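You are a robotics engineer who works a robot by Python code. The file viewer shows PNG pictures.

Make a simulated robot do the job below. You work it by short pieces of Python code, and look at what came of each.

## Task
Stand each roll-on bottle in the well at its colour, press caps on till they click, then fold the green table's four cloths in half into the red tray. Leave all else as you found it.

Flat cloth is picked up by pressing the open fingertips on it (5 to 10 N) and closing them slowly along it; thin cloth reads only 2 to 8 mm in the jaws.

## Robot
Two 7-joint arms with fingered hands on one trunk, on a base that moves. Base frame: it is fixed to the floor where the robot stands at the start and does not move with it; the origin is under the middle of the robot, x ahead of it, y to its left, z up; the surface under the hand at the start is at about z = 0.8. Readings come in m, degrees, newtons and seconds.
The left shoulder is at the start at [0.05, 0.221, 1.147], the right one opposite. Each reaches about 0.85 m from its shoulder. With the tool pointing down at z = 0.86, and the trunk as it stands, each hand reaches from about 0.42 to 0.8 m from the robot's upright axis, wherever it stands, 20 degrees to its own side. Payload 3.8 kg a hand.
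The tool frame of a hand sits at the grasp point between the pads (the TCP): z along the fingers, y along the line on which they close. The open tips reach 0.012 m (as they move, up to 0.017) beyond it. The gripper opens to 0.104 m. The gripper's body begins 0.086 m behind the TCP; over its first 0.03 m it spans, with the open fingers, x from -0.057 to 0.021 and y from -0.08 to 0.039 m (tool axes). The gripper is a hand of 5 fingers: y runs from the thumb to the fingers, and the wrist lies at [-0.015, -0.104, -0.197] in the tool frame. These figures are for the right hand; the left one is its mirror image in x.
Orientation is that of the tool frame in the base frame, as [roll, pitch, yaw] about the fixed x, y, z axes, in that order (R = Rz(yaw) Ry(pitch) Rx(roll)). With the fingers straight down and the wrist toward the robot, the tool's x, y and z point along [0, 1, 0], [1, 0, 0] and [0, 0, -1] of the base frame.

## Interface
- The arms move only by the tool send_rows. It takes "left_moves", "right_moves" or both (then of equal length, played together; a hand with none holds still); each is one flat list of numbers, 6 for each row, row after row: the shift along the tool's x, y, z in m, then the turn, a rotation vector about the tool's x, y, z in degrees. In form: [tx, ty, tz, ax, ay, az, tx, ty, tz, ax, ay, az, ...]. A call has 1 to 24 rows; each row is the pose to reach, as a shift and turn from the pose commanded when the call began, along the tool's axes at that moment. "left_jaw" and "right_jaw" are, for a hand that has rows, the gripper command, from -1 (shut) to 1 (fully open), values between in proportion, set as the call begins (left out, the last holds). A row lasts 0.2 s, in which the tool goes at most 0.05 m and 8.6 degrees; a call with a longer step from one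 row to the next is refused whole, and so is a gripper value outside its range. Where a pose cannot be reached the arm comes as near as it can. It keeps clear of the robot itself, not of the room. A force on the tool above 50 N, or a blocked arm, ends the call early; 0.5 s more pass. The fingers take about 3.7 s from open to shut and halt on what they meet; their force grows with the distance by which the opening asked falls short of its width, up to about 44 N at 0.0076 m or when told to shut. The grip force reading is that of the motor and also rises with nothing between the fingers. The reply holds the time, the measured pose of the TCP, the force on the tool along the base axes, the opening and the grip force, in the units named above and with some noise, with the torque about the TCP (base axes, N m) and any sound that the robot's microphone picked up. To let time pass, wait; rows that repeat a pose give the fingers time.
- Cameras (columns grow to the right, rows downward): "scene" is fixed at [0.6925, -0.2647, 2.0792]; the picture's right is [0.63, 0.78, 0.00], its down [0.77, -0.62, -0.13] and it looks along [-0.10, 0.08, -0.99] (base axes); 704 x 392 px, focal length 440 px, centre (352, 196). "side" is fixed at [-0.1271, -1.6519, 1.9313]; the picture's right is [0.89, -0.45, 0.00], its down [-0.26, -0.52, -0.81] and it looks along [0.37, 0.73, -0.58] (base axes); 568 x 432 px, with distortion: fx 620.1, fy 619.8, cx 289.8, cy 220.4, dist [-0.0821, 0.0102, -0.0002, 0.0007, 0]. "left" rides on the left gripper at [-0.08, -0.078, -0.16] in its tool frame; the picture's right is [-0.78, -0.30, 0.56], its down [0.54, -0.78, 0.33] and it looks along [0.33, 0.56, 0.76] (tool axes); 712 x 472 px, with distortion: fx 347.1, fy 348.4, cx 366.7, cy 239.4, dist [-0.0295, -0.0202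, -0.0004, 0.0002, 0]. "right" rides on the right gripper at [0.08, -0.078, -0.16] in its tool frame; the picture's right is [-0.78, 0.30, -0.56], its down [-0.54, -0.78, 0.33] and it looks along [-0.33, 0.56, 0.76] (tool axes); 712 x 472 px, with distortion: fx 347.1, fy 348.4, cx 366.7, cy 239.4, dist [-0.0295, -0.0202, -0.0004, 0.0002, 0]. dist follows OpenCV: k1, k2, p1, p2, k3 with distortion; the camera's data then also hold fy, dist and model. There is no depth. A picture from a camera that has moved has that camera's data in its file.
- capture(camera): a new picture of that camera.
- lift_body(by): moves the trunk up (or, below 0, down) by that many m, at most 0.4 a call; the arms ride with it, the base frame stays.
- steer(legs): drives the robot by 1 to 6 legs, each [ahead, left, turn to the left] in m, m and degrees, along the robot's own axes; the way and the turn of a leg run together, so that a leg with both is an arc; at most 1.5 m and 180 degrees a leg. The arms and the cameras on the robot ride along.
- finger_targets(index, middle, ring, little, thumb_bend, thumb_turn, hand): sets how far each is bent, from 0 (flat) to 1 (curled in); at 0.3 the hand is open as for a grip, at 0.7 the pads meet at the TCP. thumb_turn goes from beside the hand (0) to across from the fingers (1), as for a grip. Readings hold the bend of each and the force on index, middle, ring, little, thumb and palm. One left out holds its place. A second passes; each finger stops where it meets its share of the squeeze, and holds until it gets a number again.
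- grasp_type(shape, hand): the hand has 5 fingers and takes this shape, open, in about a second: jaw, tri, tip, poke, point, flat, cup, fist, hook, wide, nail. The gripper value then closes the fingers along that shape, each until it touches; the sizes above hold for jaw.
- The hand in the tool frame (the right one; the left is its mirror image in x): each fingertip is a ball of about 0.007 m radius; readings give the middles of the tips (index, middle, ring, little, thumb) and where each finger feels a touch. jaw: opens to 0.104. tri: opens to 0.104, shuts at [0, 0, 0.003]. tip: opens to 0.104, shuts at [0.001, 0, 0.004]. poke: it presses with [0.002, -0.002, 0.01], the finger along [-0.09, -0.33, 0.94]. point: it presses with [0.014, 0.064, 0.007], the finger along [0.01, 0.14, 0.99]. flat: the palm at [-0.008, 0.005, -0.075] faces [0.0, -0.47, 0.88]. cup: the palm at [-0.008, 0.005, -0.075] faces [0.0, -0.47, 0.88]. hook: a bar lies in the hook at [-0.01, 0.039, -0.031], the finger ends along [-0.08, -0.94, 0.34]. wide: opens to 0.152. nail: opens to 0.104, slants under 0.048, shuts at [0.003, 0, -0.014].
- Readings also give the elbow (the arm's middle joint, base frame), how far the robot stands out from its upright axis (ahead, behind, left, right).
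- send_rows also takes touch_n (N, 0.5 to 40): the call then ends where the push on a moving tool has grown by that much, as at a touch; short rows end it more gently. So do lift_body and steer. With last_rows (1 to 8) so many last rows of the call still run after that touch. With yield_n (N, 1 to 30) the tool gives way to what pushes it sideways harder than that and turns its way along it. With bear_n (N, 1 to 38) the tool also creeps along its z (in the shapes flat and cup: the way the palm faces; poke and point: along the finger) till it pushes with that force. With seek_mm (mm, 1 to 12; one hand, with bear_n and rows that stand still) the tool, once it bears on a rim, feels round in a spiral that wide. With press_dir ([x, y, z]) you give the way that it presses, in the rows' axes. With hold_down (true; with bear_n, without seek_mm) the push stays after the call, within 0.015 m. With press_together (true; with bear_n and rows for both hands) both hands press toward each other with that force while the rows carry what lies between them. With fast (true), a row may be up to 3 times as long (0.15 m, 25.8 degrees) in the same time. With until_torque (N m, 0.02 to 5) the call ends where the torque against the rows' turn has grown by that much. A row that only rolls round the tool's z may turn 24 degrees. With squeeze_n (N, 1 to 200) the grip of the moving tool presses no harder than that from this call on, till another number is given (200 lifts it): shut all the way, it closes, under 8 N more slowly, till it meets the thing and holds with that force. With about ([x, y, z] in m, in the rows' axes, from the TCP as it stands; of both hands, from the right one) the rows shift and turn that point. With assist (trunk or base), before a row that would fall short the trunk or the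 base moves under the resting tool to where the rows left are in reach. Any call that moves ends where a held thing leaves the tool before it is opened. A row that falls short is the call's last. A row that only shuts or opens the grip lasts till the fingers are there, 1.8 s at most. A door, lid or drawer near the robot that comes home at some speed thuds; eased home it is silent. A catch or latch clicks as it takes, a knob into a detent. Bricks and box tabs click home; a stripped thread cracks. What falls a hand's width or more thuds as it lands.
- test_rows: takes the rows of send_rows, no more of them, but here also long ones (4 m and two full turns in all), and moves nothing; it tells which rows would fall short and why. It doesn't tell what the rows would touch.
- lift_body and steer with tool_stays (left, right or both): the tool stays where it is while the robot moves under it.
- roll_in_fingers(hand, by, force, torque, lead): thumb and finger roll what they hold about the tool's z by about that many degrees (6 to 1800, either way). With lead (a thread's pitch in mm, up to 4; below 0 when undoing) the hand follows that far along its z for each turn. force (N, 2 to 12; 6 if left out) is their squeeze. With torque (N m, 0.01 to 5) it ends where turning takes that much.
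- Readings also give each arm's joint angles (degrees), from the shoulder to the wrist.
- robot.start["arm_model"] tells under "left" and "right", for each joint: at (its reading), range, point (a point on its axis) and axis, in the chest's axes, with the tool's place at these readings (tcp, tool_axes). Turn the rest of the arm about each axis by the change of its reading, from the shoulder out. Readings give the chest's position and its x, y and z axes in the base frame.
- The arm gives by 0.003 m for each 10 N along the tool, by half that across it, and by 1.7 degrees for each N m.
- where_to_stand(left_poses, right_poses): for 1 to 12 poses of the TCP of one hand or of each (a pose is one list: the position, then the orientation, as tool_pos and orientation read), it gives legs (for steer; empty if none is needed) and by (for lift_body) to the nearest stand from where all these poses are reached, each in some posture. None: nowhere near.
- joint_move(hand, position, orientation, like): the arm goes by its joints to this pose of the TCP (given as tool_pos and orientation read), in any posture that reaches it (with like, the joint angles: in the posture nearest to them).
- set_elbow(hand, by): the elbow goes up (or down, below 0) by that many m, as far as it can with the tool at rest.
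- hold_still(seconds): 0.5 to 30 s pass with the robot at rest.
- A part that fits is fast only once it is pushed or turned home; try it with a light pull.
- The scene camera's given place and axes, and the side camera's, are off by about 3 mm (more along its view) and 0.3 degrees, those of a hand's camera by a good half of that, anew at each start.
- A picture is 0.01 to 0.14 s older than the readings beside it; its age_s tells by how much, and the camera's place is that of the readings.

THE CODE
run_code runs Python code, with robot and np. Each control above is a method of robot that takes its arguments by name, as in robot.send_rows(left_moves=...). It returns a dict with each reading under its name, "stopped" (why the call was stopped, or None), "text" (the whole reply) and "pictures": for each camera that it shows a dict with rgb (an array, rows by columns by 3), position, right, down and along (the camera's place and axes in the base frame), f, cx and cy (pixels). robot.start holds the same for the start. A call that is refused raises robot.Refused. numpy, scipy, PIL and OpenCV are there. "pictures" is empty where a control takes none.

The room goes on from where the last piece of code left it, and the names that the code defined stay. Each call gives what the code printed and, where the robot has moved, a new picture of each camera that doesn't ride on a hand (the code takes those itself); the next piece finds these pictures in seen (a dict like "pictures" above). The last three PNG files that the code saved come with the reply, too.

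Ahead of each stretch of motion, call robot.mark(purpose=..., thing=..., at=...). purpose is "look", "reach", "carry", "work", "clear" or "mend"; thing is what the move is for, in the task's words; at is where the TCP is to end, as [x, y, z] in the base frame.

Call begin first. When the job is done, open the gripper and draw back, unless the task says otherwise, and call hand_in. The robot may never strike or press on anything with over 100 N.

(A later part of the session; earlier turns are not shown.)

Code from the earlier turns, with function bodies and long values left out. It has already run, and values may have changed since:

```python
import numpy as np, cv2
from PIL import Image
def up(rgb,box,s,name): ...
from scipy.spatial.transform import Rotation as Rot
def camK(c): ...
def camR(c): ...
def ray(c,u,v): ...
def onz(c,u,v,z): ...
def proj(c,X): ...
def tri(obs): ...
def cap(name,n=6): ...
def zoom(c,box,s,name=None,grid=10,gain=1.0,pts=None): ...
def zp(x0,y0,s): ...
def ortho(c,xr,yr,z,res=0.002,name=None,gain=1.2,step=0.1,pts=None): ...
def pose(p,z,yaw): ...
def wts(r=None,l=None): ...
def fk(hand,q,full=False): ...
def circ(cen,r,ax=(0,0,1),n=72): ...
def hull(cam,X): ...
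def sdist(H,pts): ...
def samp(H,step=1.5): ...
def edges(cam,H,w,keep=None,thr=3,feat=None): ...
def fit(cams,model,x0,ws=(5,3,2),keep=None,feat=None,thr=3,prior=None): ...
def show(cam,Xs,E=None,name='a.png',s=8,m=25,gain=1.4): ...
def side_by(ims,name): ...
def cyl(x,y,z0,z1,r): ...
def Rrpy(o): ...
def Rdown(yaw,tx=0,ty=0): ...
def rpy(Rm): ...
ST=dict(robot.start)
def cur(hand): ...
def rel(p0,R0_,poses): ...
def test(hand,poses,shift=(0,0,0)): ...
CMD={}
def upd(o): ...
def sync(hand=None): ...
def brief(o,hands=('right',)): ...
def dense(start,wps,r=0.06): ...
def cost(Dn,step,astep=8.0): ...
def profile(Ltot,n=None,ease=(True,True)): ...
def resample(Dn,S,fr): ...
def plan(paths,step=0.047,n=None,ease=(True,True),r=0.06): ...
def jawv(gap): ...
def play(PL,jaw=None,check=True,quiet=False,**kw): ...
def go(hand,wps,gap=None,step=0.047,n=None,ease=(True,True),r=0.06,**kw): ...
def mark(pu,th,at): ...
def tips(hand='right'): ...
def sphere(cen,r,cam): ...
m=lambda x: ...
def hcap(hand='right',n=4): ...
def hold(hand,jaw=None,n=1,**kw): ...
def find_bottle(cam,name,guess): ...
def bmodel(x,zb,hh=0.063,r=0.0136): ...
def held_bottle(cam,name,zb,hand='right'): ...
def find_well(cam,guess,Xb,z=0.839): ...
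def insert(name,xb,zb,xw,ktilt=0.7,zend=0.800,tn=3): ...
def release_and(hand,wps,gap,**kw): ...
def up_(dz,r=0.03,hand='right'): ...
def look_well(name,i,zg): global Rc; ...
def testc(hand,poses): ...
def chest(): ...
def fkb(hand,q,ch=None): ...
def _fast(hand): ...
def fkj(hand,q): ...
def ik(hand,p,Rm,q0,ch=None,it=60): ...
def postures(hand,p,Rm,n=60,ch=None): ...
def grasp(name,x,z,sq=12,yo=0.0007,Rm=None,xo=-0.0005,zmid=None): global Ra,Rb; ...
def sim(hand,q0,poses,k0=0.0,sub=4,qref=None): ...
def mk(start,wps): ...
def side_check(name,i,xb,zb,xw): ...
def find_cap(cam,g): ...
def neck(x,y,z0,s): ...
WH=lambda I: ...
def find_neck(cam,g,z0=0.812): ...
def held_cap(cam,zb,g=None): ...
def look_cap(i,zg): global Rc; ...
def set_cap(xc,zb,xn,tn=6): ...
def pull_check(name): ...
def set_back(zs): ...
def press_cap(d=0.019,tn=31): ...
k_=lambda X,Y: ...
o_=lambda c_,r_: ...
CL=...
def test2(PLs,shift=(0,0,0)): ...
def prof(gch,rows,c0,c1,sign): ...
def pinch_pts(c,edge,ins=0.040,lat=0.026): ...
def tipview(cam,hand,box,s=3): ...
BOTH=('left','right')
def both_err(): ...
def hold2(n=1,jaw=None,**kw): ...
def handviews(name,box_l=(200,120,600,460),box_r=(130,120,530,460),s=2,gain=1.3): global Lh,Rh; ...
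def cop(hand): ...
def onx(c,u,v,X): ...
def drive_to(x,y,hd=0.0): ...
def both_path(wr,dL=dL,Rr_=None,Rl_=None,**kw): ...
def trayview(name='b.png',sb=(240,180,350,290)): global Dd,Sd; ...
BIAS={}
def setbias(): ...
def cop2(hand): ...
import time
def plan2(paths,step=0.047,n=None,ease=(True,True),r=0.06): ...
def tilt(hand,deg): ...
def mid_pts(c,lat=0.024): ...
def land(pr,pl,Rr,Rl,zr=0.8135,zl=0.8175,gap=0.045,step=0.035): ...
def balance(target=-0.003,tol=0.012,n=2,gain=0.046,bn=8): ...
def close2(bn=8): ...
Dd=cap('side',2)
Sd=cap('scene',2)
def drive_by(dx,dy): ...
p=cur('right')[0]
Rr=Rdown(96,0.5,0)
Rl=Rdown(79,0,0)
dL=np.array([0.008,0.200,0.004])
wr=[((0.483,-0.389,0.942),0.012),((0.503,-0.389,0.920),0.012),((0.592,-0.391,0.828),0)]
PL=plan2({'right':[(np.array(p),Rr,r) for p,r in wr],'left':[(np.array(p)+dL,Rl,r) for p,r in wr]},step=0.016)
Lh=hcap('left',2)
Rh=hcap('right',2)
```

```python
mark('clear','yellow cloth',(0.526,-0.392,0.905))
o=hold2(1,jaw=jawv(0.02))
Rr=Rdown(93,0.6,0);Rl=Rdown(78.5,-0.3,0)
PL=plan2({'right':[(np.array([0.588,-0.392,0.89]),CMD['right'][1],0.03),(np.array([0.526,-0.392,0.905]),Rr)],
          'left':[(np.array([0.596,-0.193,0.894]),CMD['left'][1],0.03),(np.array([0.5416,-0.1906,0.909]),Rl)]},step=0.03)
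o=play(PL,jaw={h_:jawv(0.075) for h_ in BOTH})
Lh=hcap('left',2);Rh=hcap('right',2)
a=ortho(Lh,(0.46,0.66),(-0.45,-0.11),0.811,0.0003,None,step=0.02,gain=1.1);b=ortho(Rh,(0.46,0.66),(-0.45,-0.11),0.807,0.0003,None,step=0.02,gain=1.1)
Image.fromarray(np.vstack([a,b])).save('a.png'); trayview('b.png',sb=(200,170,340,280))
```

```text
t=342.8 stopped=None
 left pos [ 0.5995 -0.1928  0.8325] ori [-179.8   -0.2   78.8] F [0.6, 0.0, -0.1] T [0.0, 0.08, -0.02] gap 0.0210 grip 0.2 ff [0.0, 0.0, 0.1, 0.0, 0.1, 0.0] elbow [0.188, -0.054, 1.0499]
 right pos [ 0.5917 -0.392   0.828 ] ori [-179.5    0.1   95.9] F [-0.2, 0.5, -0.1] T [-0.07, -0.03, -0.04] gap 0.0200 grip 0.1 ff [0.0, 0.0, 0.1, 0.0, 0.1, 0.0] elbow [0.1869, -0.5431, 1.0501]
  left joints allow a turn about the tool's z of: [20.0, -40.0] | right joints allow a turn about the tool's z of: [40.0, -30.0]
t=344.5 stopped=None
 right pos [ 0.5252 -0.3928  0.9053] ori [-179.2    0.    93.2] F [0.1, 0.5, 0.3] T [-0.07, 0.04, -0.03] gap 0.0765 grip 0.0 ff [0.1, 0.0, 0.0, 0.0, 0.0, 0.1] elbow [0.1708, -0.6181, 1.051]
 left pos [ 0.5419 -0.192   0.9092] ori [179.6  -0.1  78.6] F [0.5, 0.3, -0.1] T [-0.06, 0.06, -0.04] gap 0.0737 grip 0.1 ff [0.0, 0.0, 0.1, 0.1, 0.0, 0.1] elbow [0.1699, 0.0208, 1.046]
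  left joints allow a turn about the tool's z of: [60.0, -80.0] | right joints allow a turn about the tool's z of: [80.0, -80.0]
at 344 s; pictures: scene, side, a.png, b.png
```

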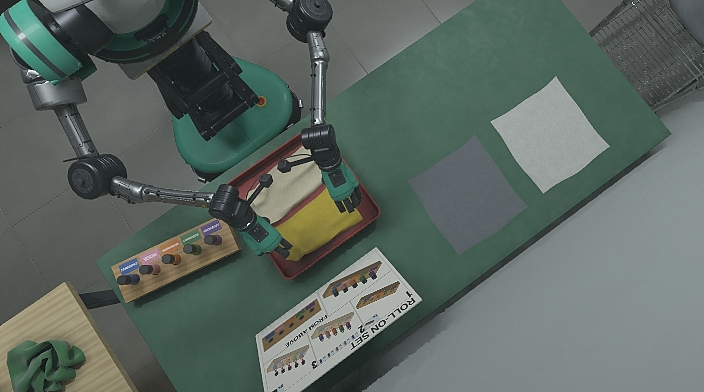

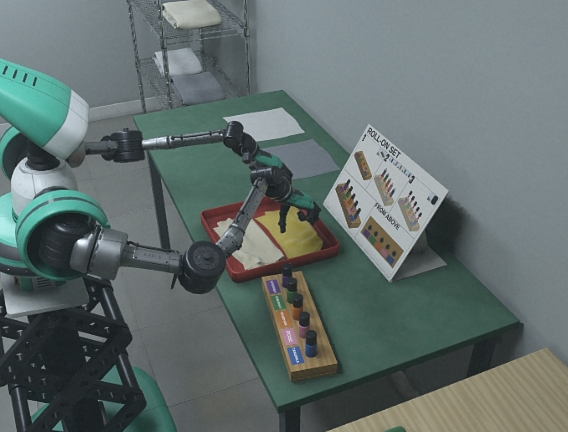

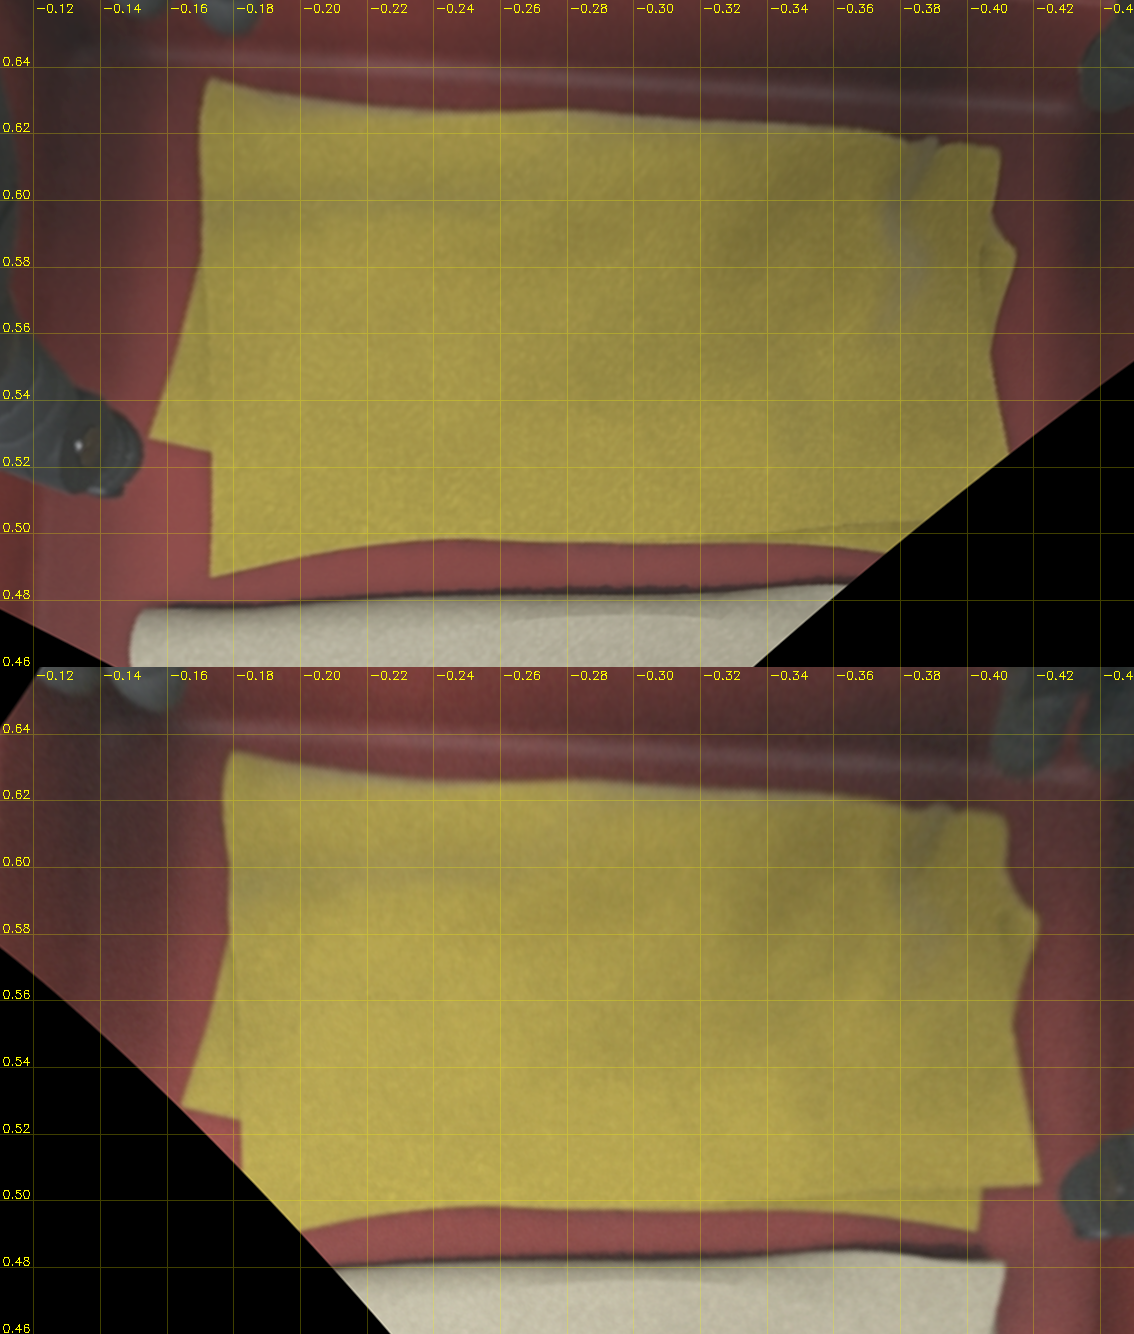

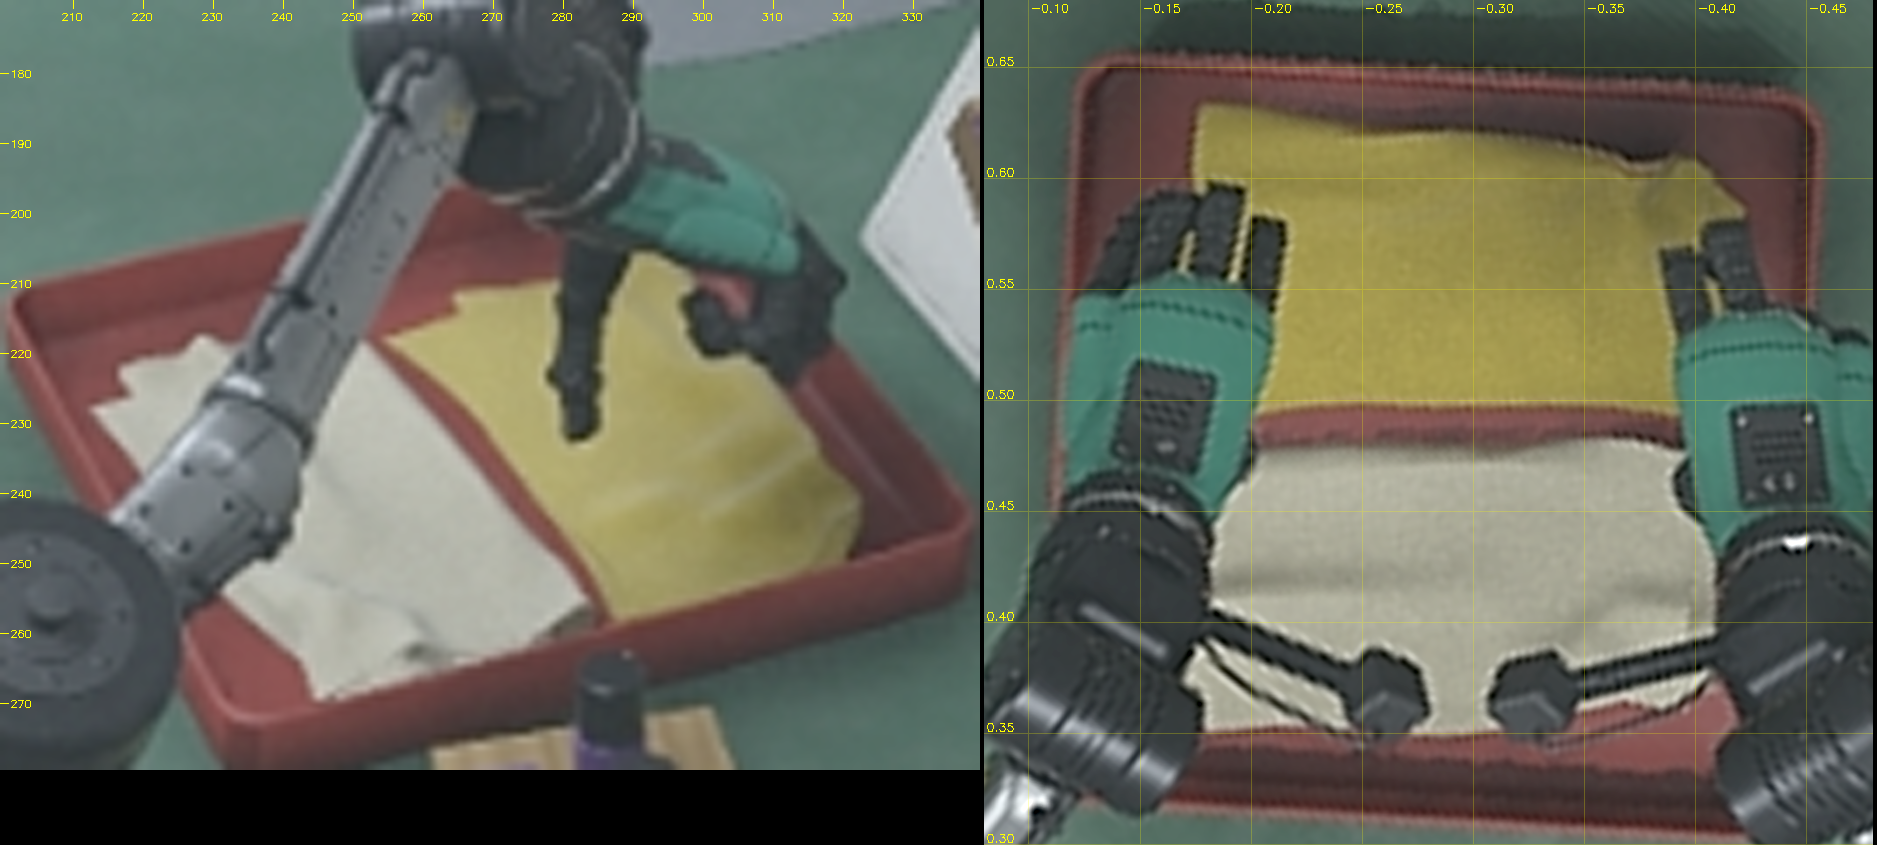

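```python
mark('mend','yellow cloth',(0.515,-0.172,0.905))
p=cur('right')[0]
drive_by(0.512-p[0],(-0.176-p[1])/1.017)
Rh=hcap('right',3);Sd=cap('scene',3)
side_by([ortho(Rh,(0.46,0.66),(-0.30,-0.10),0.806,0.00022,None,step=0.01,gain=1.1),ortho(Sd,(0.46,0.66),(-0.30,-0.10),0.806,0.00022,None,step=0.01,gain=1.1)],'a.png')
```

```text
t=346.7 stopped=None
 left pos [0.5294 0.0251 0.9091] ori [179.7  -0.1  78.7] F [0.1, 0.4, -0.1] T [-0.04, 0.0, -0.03] gap 0.0737 grip 0.0 ff [0.0, 0.0, 0.1, 0.0, 0.0, 0.0] elbow [0.157, 0.236, 1.047]
 right pos [ 0.5139 -0.1761  0.905 ] ori [-179.3    0.    93.3] F [-0.2, 0.5, 0.0] T [-0.06, -0.02, -0.03] gap 0.0765 grip 0.1 ff [0.0, 0.0, 0.1, 0.0, 0.0, 0.0] elbow [0.1601, -0.4019, 1.0511]
[-0.1475, -0.0826, -0.0]
at 347 s; pictures: scene, side, a.png
```

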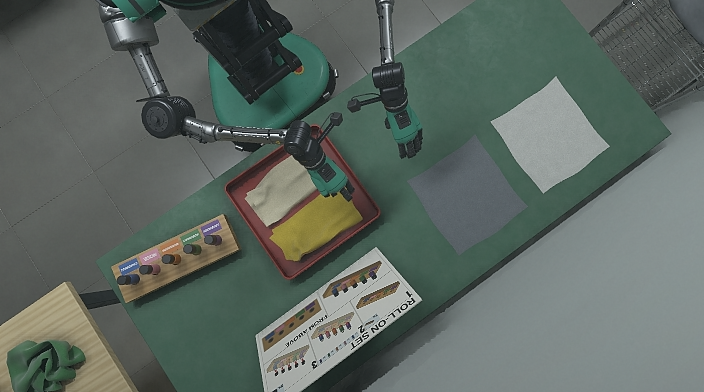

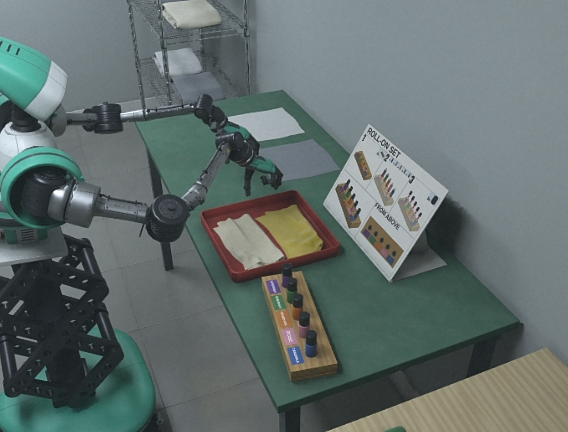

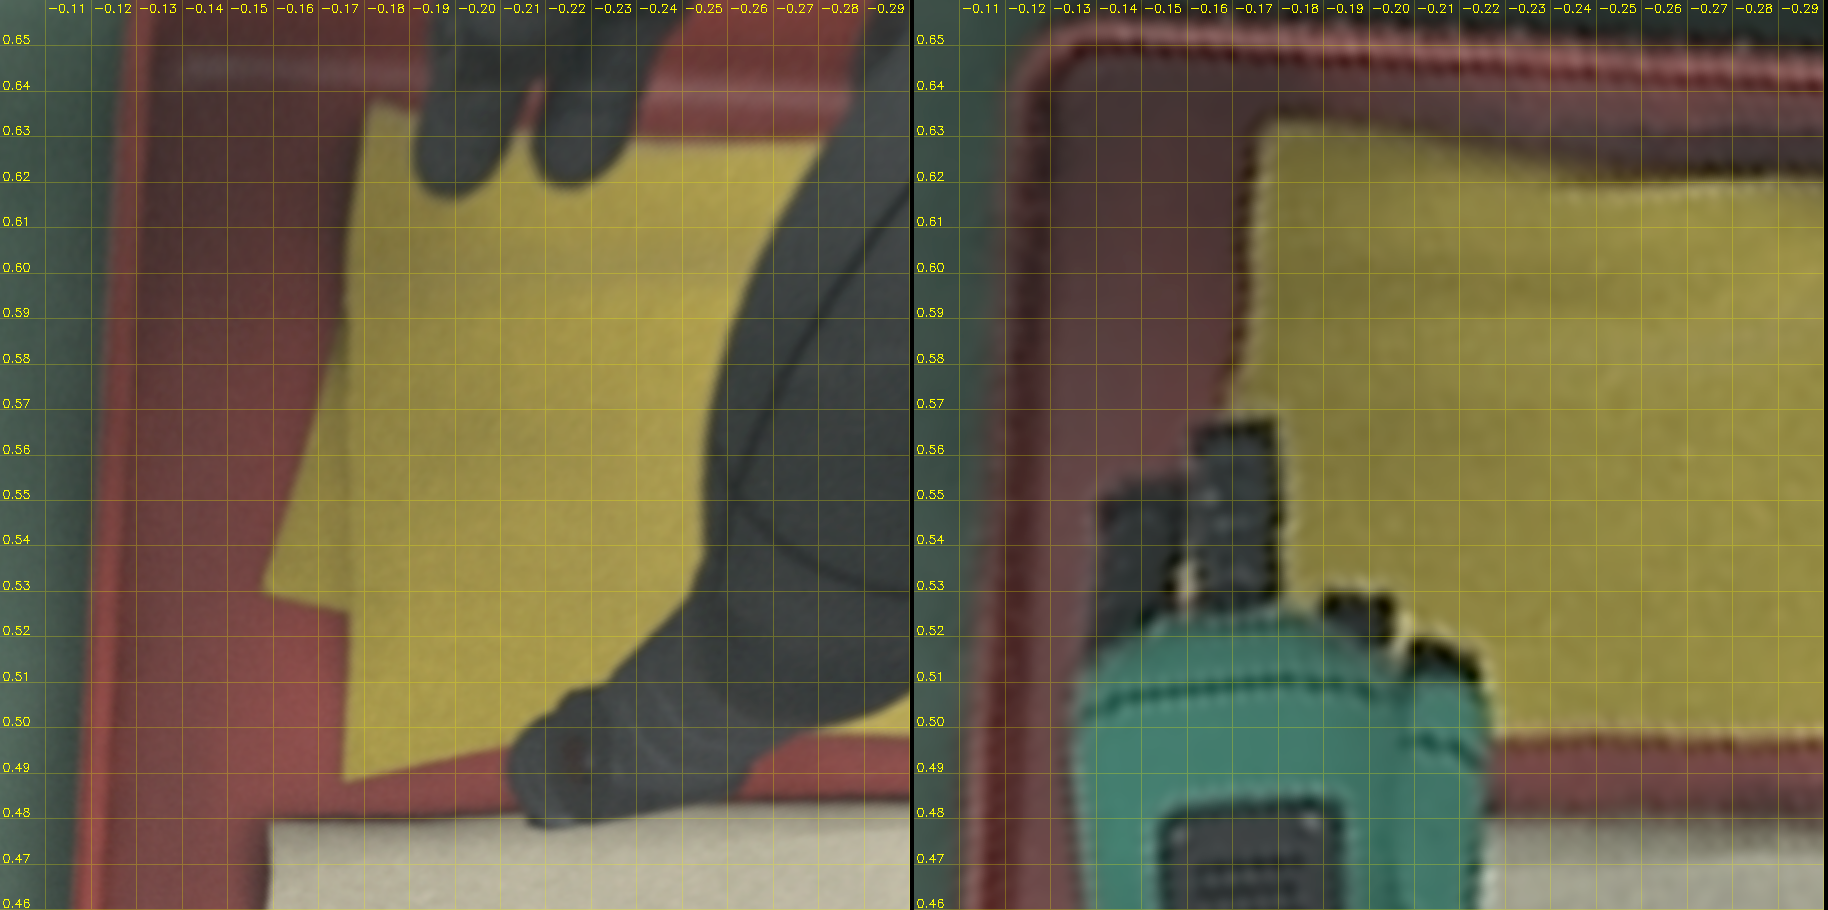

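```python
Rm=Rdown(100.5,-0.4,-8)
ti=np.array([0.0087,0.0205,0.0043]);tt=np.array([0,-0.0215,0.003]);tm=np.array([-0.0087,0.021,0.0035])
P=np.array([0.536,-0.167,0.8135])-Rm@ti
print(P,P+Rm@tt,P+Rm@tm)
mark('mend','yellow cloth',P)
o=go('right',[(P+[0,0,0.04],Rm,0.02),(P,Rm)],gap=0.027,n=9)
BIAS['right']=(np.array(ST['right_force']),np.array(ST['right_torque']))
o=hold('right',n=4,bear_n=6); print(cop2('right'),np.round(tips('right')[[0,1,4]],4))
Rh=hcap('right',3); Image.fromarray(tipview(Rh,'right',(270,200,460,400),5)).save('a.png')
```

```text
[ 0.5173 -0.1786  0.8188] [ 0.4962 -0.183   0.8157] [ 0.5396 -0.1837  0.8167]
t=348.7 stopped=None
 right pos [ 0.5161 -0.1798  0.8186] ori [179.7   7.7 100.6] F [-0.3, 0.5, -0.2] T [-0.07, -0.06, -0.03] gap 0.0272 grip 0.0 ff [0.0, 0.0, 0.0, 0.0, 0.0, 0.0] elbow [0.151, -0.391, 1.0228]
  right joints allow a turn about the tool's z of: [70.0, -70.0]
t=350.0 stopped=None
 right pos [ 0.5165 -0.1806  0.8146] ori [179.3   7.6 100.5] F [0.4, 0.6, 5.8] T [0.0, -0.12, -0.04] gap 0.0262 grip 0.0 ff [0.0, 0.0, 0.1, 0.0, 0.0, 0.0] elbow [0.1499, -0.3917, 1.0208]
  right joints allow a turn about the tool's z of: [70.0, -60.0]
(array([0.0096, 0.0108]), array([0.7, 0.1, 6. ])) [[ 0.5342 -0.1694  0.8096]
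 [ 0.539  -0.1859  0.8119]
 [ 0.4948 -0.1852  0.8115]]
at 350 s; pictures: scene, side, a.png
```

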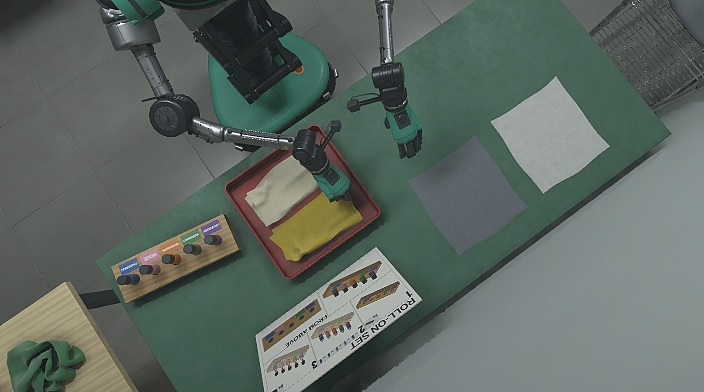

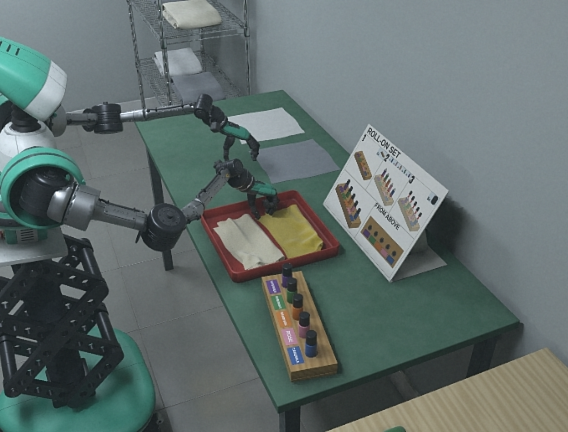

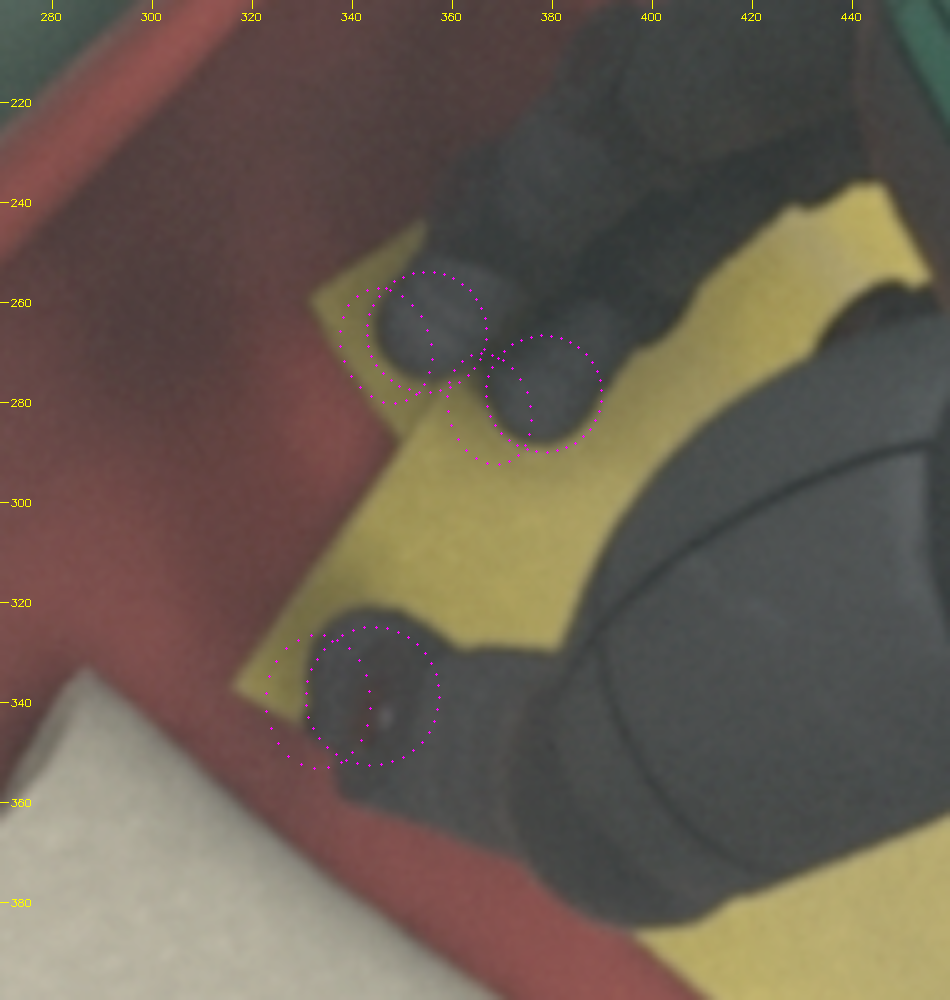

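```python
p0,R0=CMD['right']
PL={'right':[(p0+np.array([-0.0115,0.001,0])*f,R0@Rot.from_euler('x',-0.8*f,degrees=True).as_matrix()) for f in (0.25,0.5,0.75,1,1)]}
o=play(PL,jaw={'right':jawv(0.003)},check=False,bear_n=5,squeeze_n=12)
print(cop2('right'),np.round(tips('right')[[0,1,4]],4))
Rh=hcap('right',2);Sd=cap('scene',3); side_by([zoom(Rh,(270,130,480,400),3.5,gain=1.3,grid=20),ortho(Sd,(0.46,0.66),(-0.30,-0.10),0.806,0.00022,None,step=0.01,gain=1.1)],'a.png')
```

```text
t=351.5 stopped=None
 right pos [ 0.5051 -0.1799  0.813 ] ori [179.1   7.7 100.5] F [0.7, 0.0, 3.7] T [-0.03, -0.06, -0.04] gap 0.0045 grip 10.9 ff [0.1, 0.0, 0.1, 0.1, 0.0, 0.1] elbow [0.145, -0.4002, 1.017]
  right joints allow a turn about the tool's z of: [80.0, -70.0]
(array([ 0.0117, -0.0004]), array([ 1. , -0.5,  3.9])) [[ 0.5083 -0.1716  0.8099]
 [ 0.5111 -0.1887  0.8113]
 [ 0.5023 -0.1801  0.8125]]
at 352 s; pictures: scene, side, a.png
```

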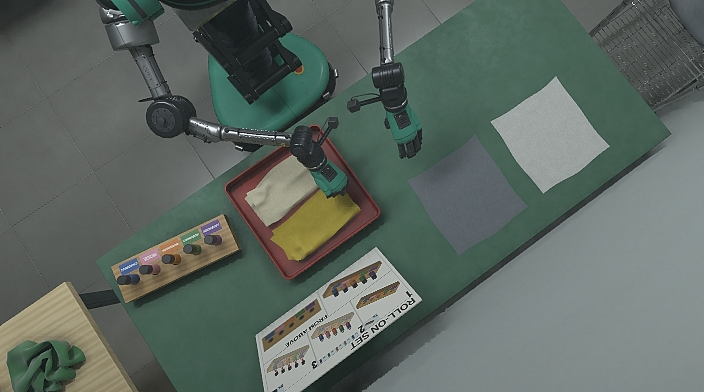

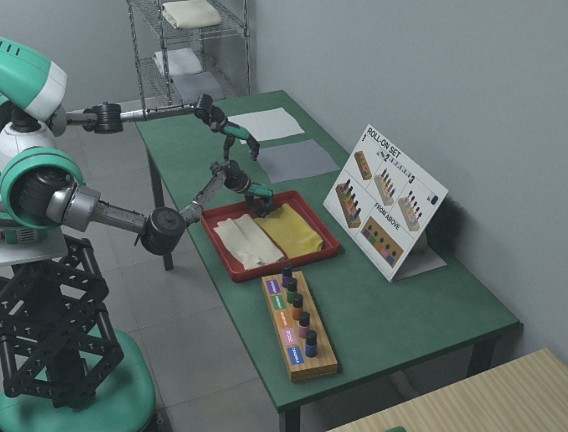

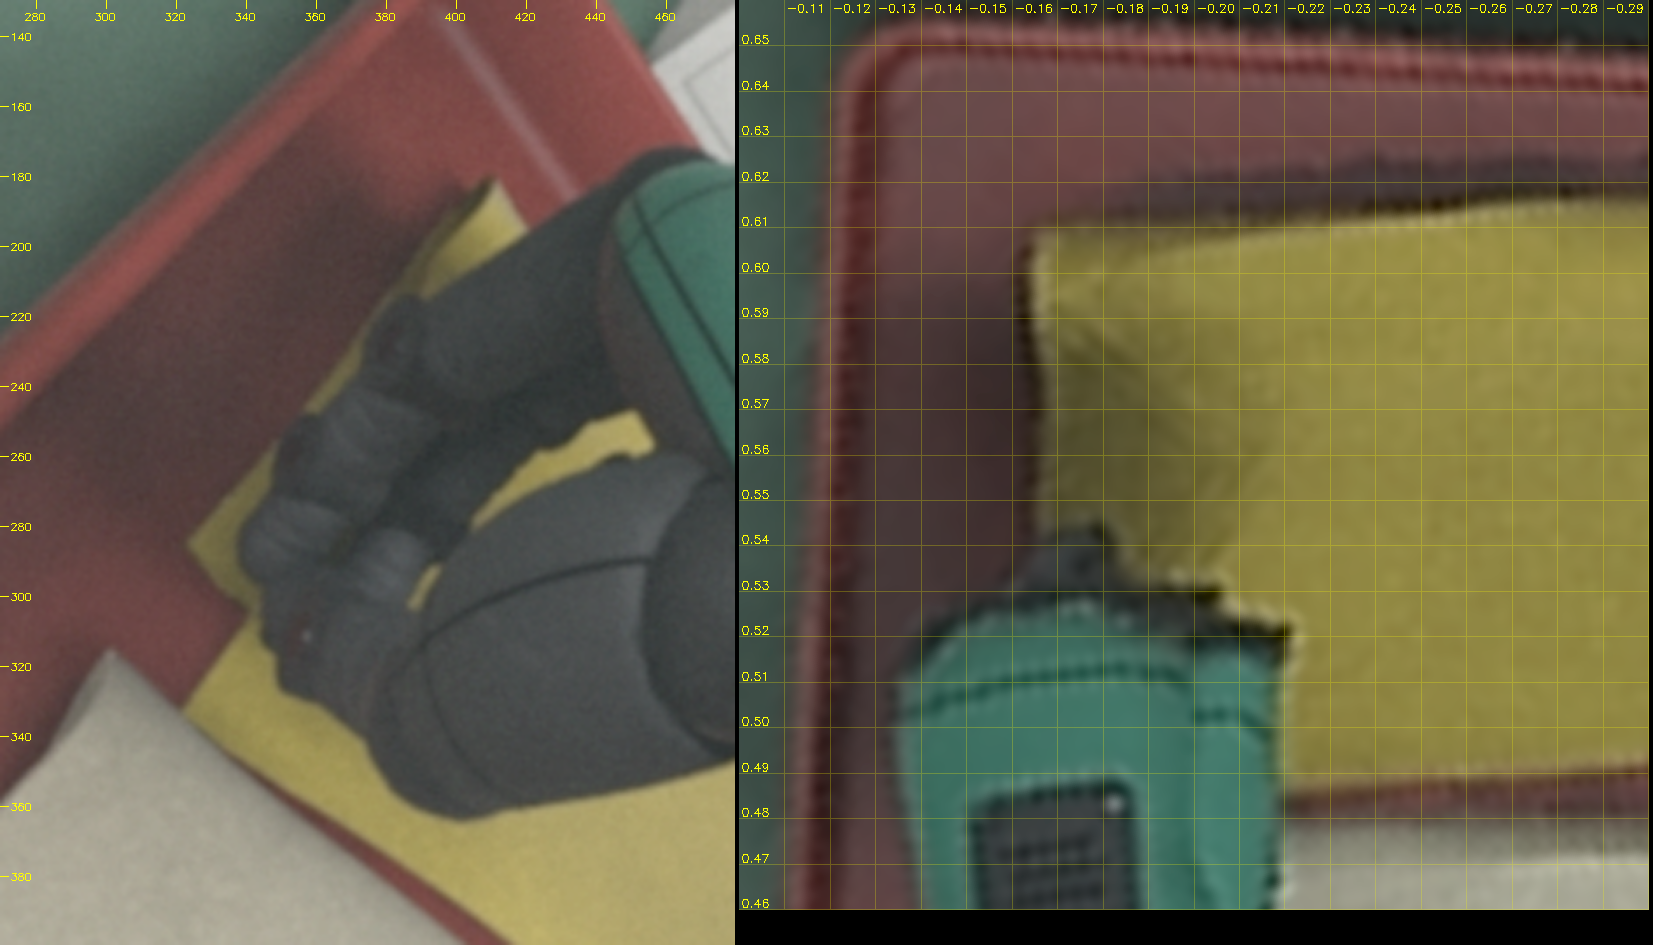

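```python
mark('clear','yellow cloth',(0.514,-0.176,0.905))
p0,R0=CMD['right']
o=play({'right':[(p0+[0,0,0.005],R0)]},check=False,quiet=True)
Rr=Rdown(93,0.6,0)
PL=plan({'right':[(p0+[0,0,0.05],R0,0.02),(np.array([0.514,-0.176,0.905]),Rr)]},n=8)
PL['right']=[(p0+[0,0,0.006],R0),(p0+[0,0,0.008],R0)]+[q for q in PL['right']]
o=play(PL,jaw={'right':jawv(0.075)})
Rh=hcap('right',3);Sd=cap('scene',3)
side_by([ortho(Rh,(0.44,0.66),(-0.30,-0.10),0.806,0.00028,None,step=0.02,gain=1.1),ortho(Sd,(0.32,0.66),(-0.45,-0.10),0.806,0.0004,None,step=0.05,gain=1.1)],'a.png')
```

```text
t=354.6 stopped=None
 right pos [ 0.5134 -0.1756  0.9031] ori [-179.5    0.2   93.1] F [0.0, 0.3, -0.2] T [-0.05, -0.02, -0.03] gap 0.0772 grip 0.1 ff [0.1, 0.0, 0.0, 0.1, 0.0, 0.1] elbow [0.158, -0.3981, 1.0441]
  right joints allow a turn about the tool's z of: [80.0, -80.0]
at 355 s; pictures: scene, side, a.png
```

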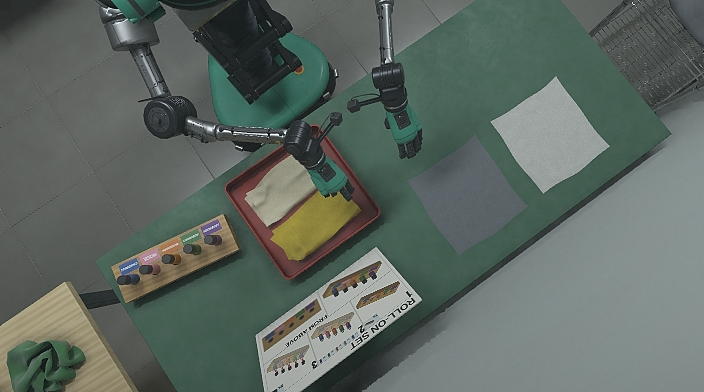

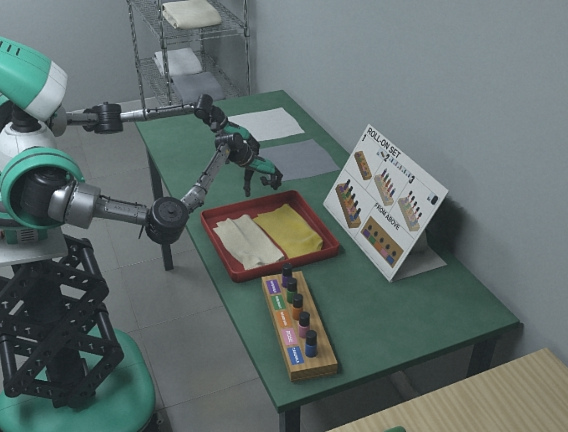

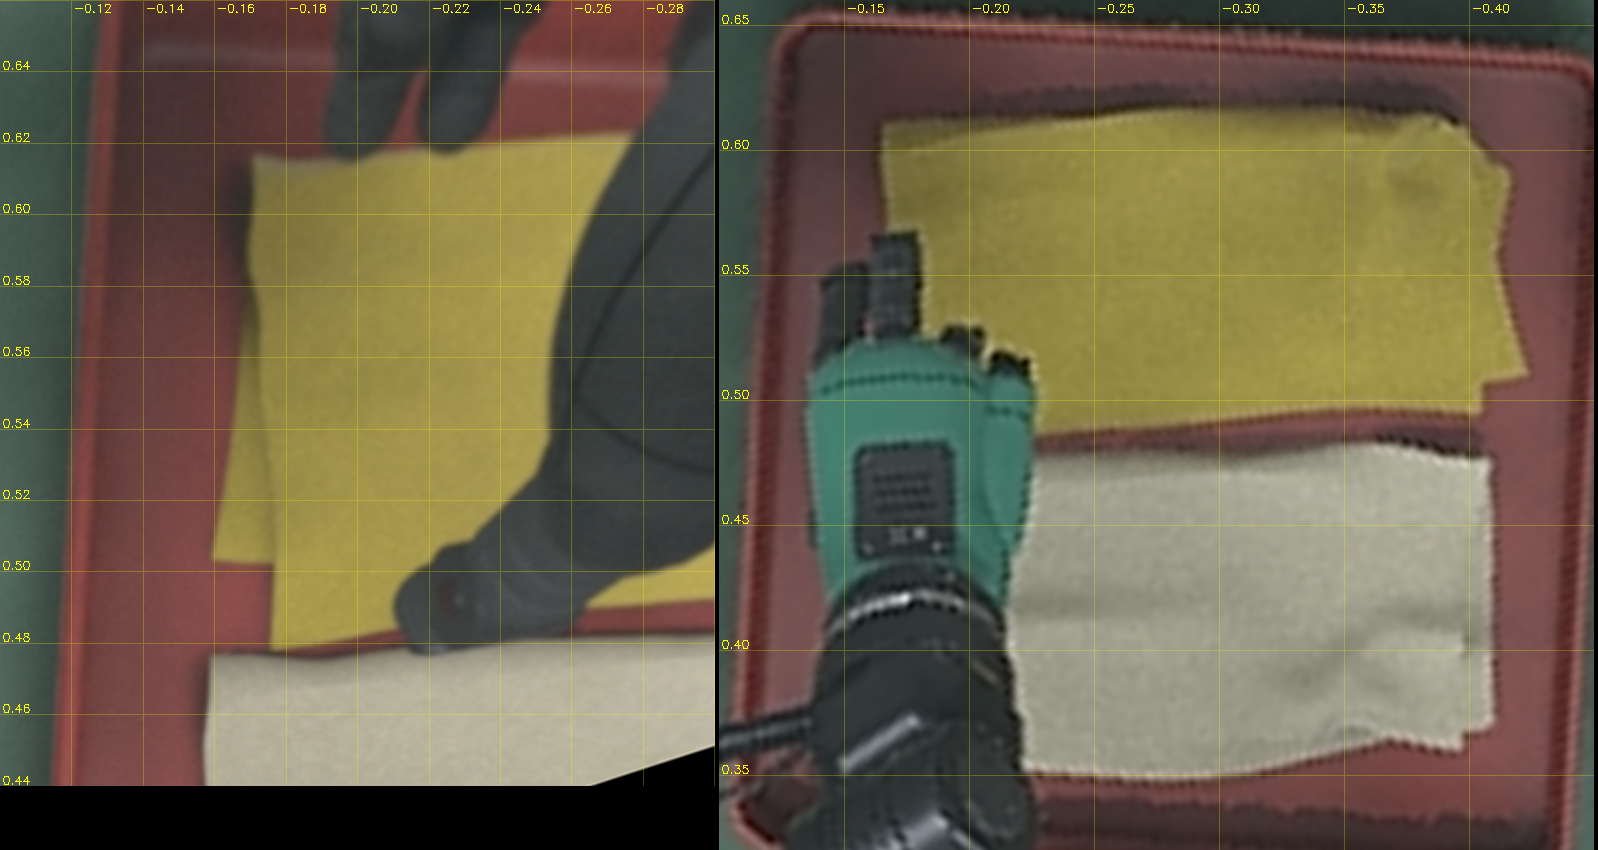

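```python
pr,pl,yw=mid_pts(CL['grey'])
mark('reach','grey cloth',(pr[0],pr[1],0.81))
p=cur('right')[0]
drive_by(0.750-p[0],(pr[1]-p[1])/1.01)
Lh=hcap('left',3);Rh=hcap('right',3);Sd=cap('scene',3)
a=ortho(Lh,(0.60,0.94),(-0.06,0.27),0.805,0.00055,None,step=0.05,gain=1.2);b=ortho(Rh,(0.60,0.94),(-0.06,0.27),0.801,0.00055,None,step=0.05,gain=1.2)
side_by([a,b,ortho(Sd,(0.60,0.94),(-0.06,0.27),0.801,0.00055,None,step=0.05,gain=1.3)],'a.png')
```

```text
t=357.5 stopped=None
 left pos [0.7637 0.2037 0.9101] ori [179.7  -0.1  78.7] F [0.4, 0.4, 0.1] T [-0.06, 0.05, -0.05] gap 0.0737 grip 0.1 ff [0.0, 0.1, 0.0, 0.1, 0.0, 0.0] elbow [0.3919, 0.416, 1.047]
 right pos [0.7476 0.0039 0.9035] ori [-179.6    0.3   93.1] F [-0.1, 0.2, -0.1] T [-0.04, -0.03, -0.01] gap 0.0772 grip 0.0 ff [0.0, 0.0, 0.0, 0.0, 0.0, 0.1] elbow [0.394, -0.2179, 1.0439]
[0.0848, 0.0945, -0.2]
at 357 s; pictures: scene, side, a.png
```

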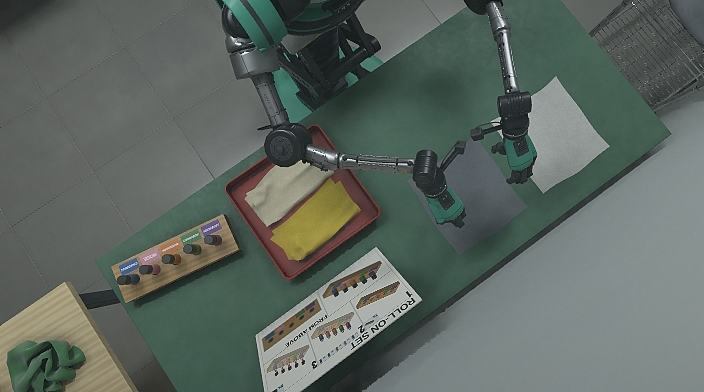

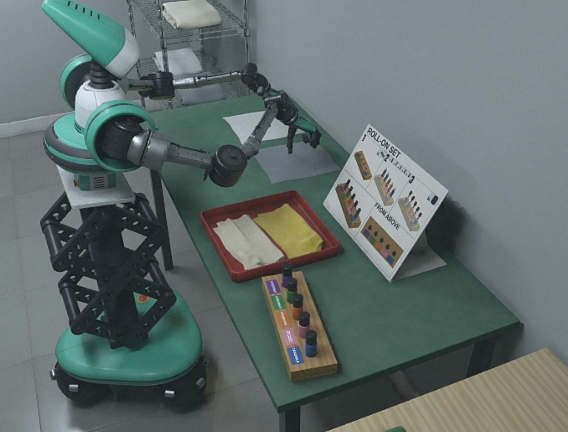

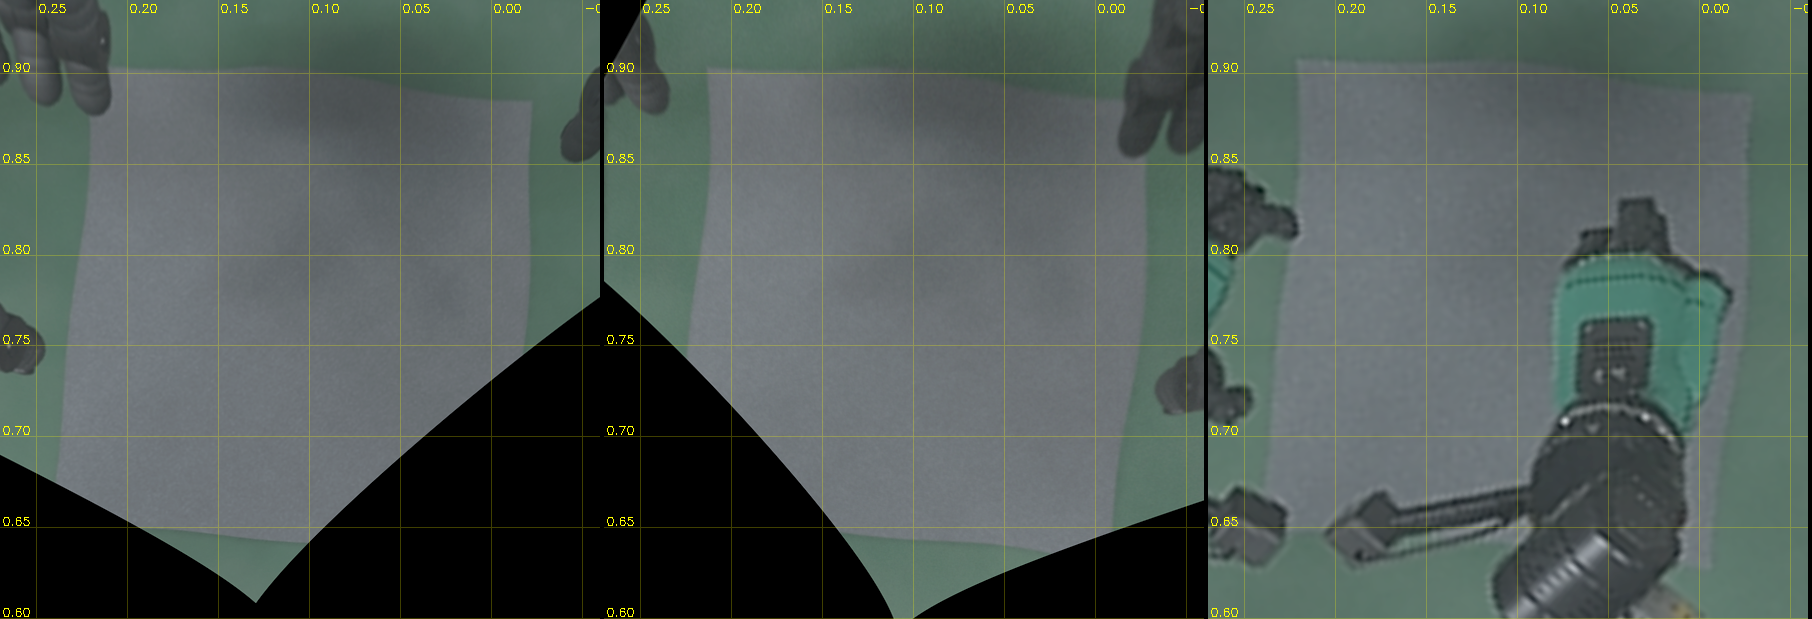

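```python
def wide_pinch(pr,pl,Rr,Rl,zr=0.8135,zl=0.8175):
    sync()
    PL=plan2({'right':[(np.array([pr[0],pr[1],zr+0.035]),Rr,0.025),(np.array([pr[0],pr[1],zr]),Rr)],
              'left':[(np.array([pl[0],pl[1],zl+0.035]),Rl,0.025),(np.array([pl[0],pl[1],zl]),Rl)]},step=0.03)
    o=play(PL)
    if o is None or o['stopped']: return None
    setbias(); o=hold2(4,bear_n=8)
    cs={h_:cop2(h_) for h_ in BOTH}; print(cs)
    if any(abs(c[0][1])>0.024 or c[1][2]<5 for c in cs.values()):
        play({h_:[tilt(h_,float(np.clip(-cs[h_][0][1]/0.075,-0.8,0.8))) if abs(cs[h_][0][1])>0.015 else CMD[h_]]*3 for h_ in BOTH},check=False,bear_n=8,quiet=True)
        cs={h_:cop2(h_) for h_ in BOTH}; print(cs)
    if all(abs(c[0][1])<0.026 and c[1][2]>5 for c in cs.values()):
        o=hold2(8,jaw=-1,bear_n=8,squeeze_n=18)
        for h_ in BOTH: print(h_,cop2(h_),np.round(ST[h_+'_fingertips'],4)[[0,1,4]].tolist())
    return o
mark('reach','grey cloth',(0.7595,0.0,0.81))
o=wide_pinch((0.7595,0.0),(0.7755,0.204),Rdown(91.5,0.6,0),Rdown(79.5,-0.3,0))
handviews('a.png'); Sd=cap('scene',3); ortho(Sd,(0.60,0.94),(-0.06,0.27),0.801,0.0005,'b.png',step=0.05,gain=1.3);
```

```text
t=358.9 stopped=None
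 right pos [0.7607 0.0001 0.8128] ori [-179.5   -0.1   91.3] F [-0.1, 0.4, -0.3] T [-0.04, -0.04, -0.02] gap 0.0772 grip 0.0 ff [0.0, 0.1, 0.0, 0.0, 0.0, 0.0] elbow [0.385, -0.2011, 1.013]
 left pos [0.7764 0.2045 0.8168] ori [179.7  -0.2  79.2] F [0.3, 0.3, 0.4] T [-0.03, 0.06, -0.03] gap 0.0737 grip 0.0 ff [0.0, 0.0, 0.1, 0.1, 0.1, 0.0] elbow [0.3861, 0.395, 1.0169]
  left joints allow a turn about the tool's z of: [50.0, -70.0] | right joints allow a turn about the tool's z of: [60.0, -60.0]
t=360.2 stopped=None
 left pos [0.7763 0.2044 0.8111] ori [179.6  -0.2  79.3] F [1.1, 0.9, 7.3] T [0.02, 0.21, -0.02] gap 0.0732 grip 0.0 ff [0.1, 0.0, 0.0, 0.1, 0.0, 0.1] elbow [0.3862, 0.3918, 1.015]
 right pos [0.7599 0.0014 0.8085] ori [-179.6    0.    91.4] F [-0.6, 0.1, 8.0] T [-0.05, 0.01, 0.0] gap 0.0650 grip 4.4 ff [0.1, 0.0, 0.0, 0.0, 0.1, 0.0] elbow [0.3851, -0.1989, 1.011]
  left joints allow a turn about the tool's z of: [50.0, -60.0] | right joints allow a turn about the tool's z of: [60.0, -60.0]
{'left': (array([ 0.002 , -0.0237]), array([0.8, 0.6, 6.9])), 'right': (array([-0.0007, -0.0054]), array([-0.5, -0.3,  8.3]))}
t=364.6 stopped=None
 left pos [0.7775 0.2014 0.8117] ori [179.1   0.1  79.4] F [3.3, -1.8, 8.0] T [-0.03, -0.05, -0.07] gap 0.0040 grip 18.3 ff [0.1, 0.1, 0.0, 0.1, 0.0, 0.0] elbow [0.385, 0.392, 1.0141]
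 right pos [ 0.762  -0.0001  0.8079] ori [-180.    -0.2   91.3] F [3.6, -0.5, 8.2] T [0.0, -0.16, -0.07] gap 0.0020 grip 17.8 ff [0.0, 0.1, 0.0, 0.0, 0.0, 0.0] elbow [0.3839, -0.1999, 1.0112]
  left joints allow a turn about the tool's z of: [50.0, -60.0] | right joints allow a turn about the tool's z of: [60.0, -60.0]
left (array([0.0047, 0.0098]), array([ 3. , -2.1,  7.6])) [[-0.0047, -0.0017, 0.0022], [0.0123, 0.0081, 0.0037], [0.0041, -0.0061, -0.0007]]
right (array([0.0055, 0.0099]), array([ 3.7, -0.9,  8.5])) [[0.0095, 0.0093, 0.0039], [-0.0103, -0.0008, 0.0], [0.0017, 0.0026, -0.0017]]
at 365 s; pictures: scene, side, a.png, b.png
```

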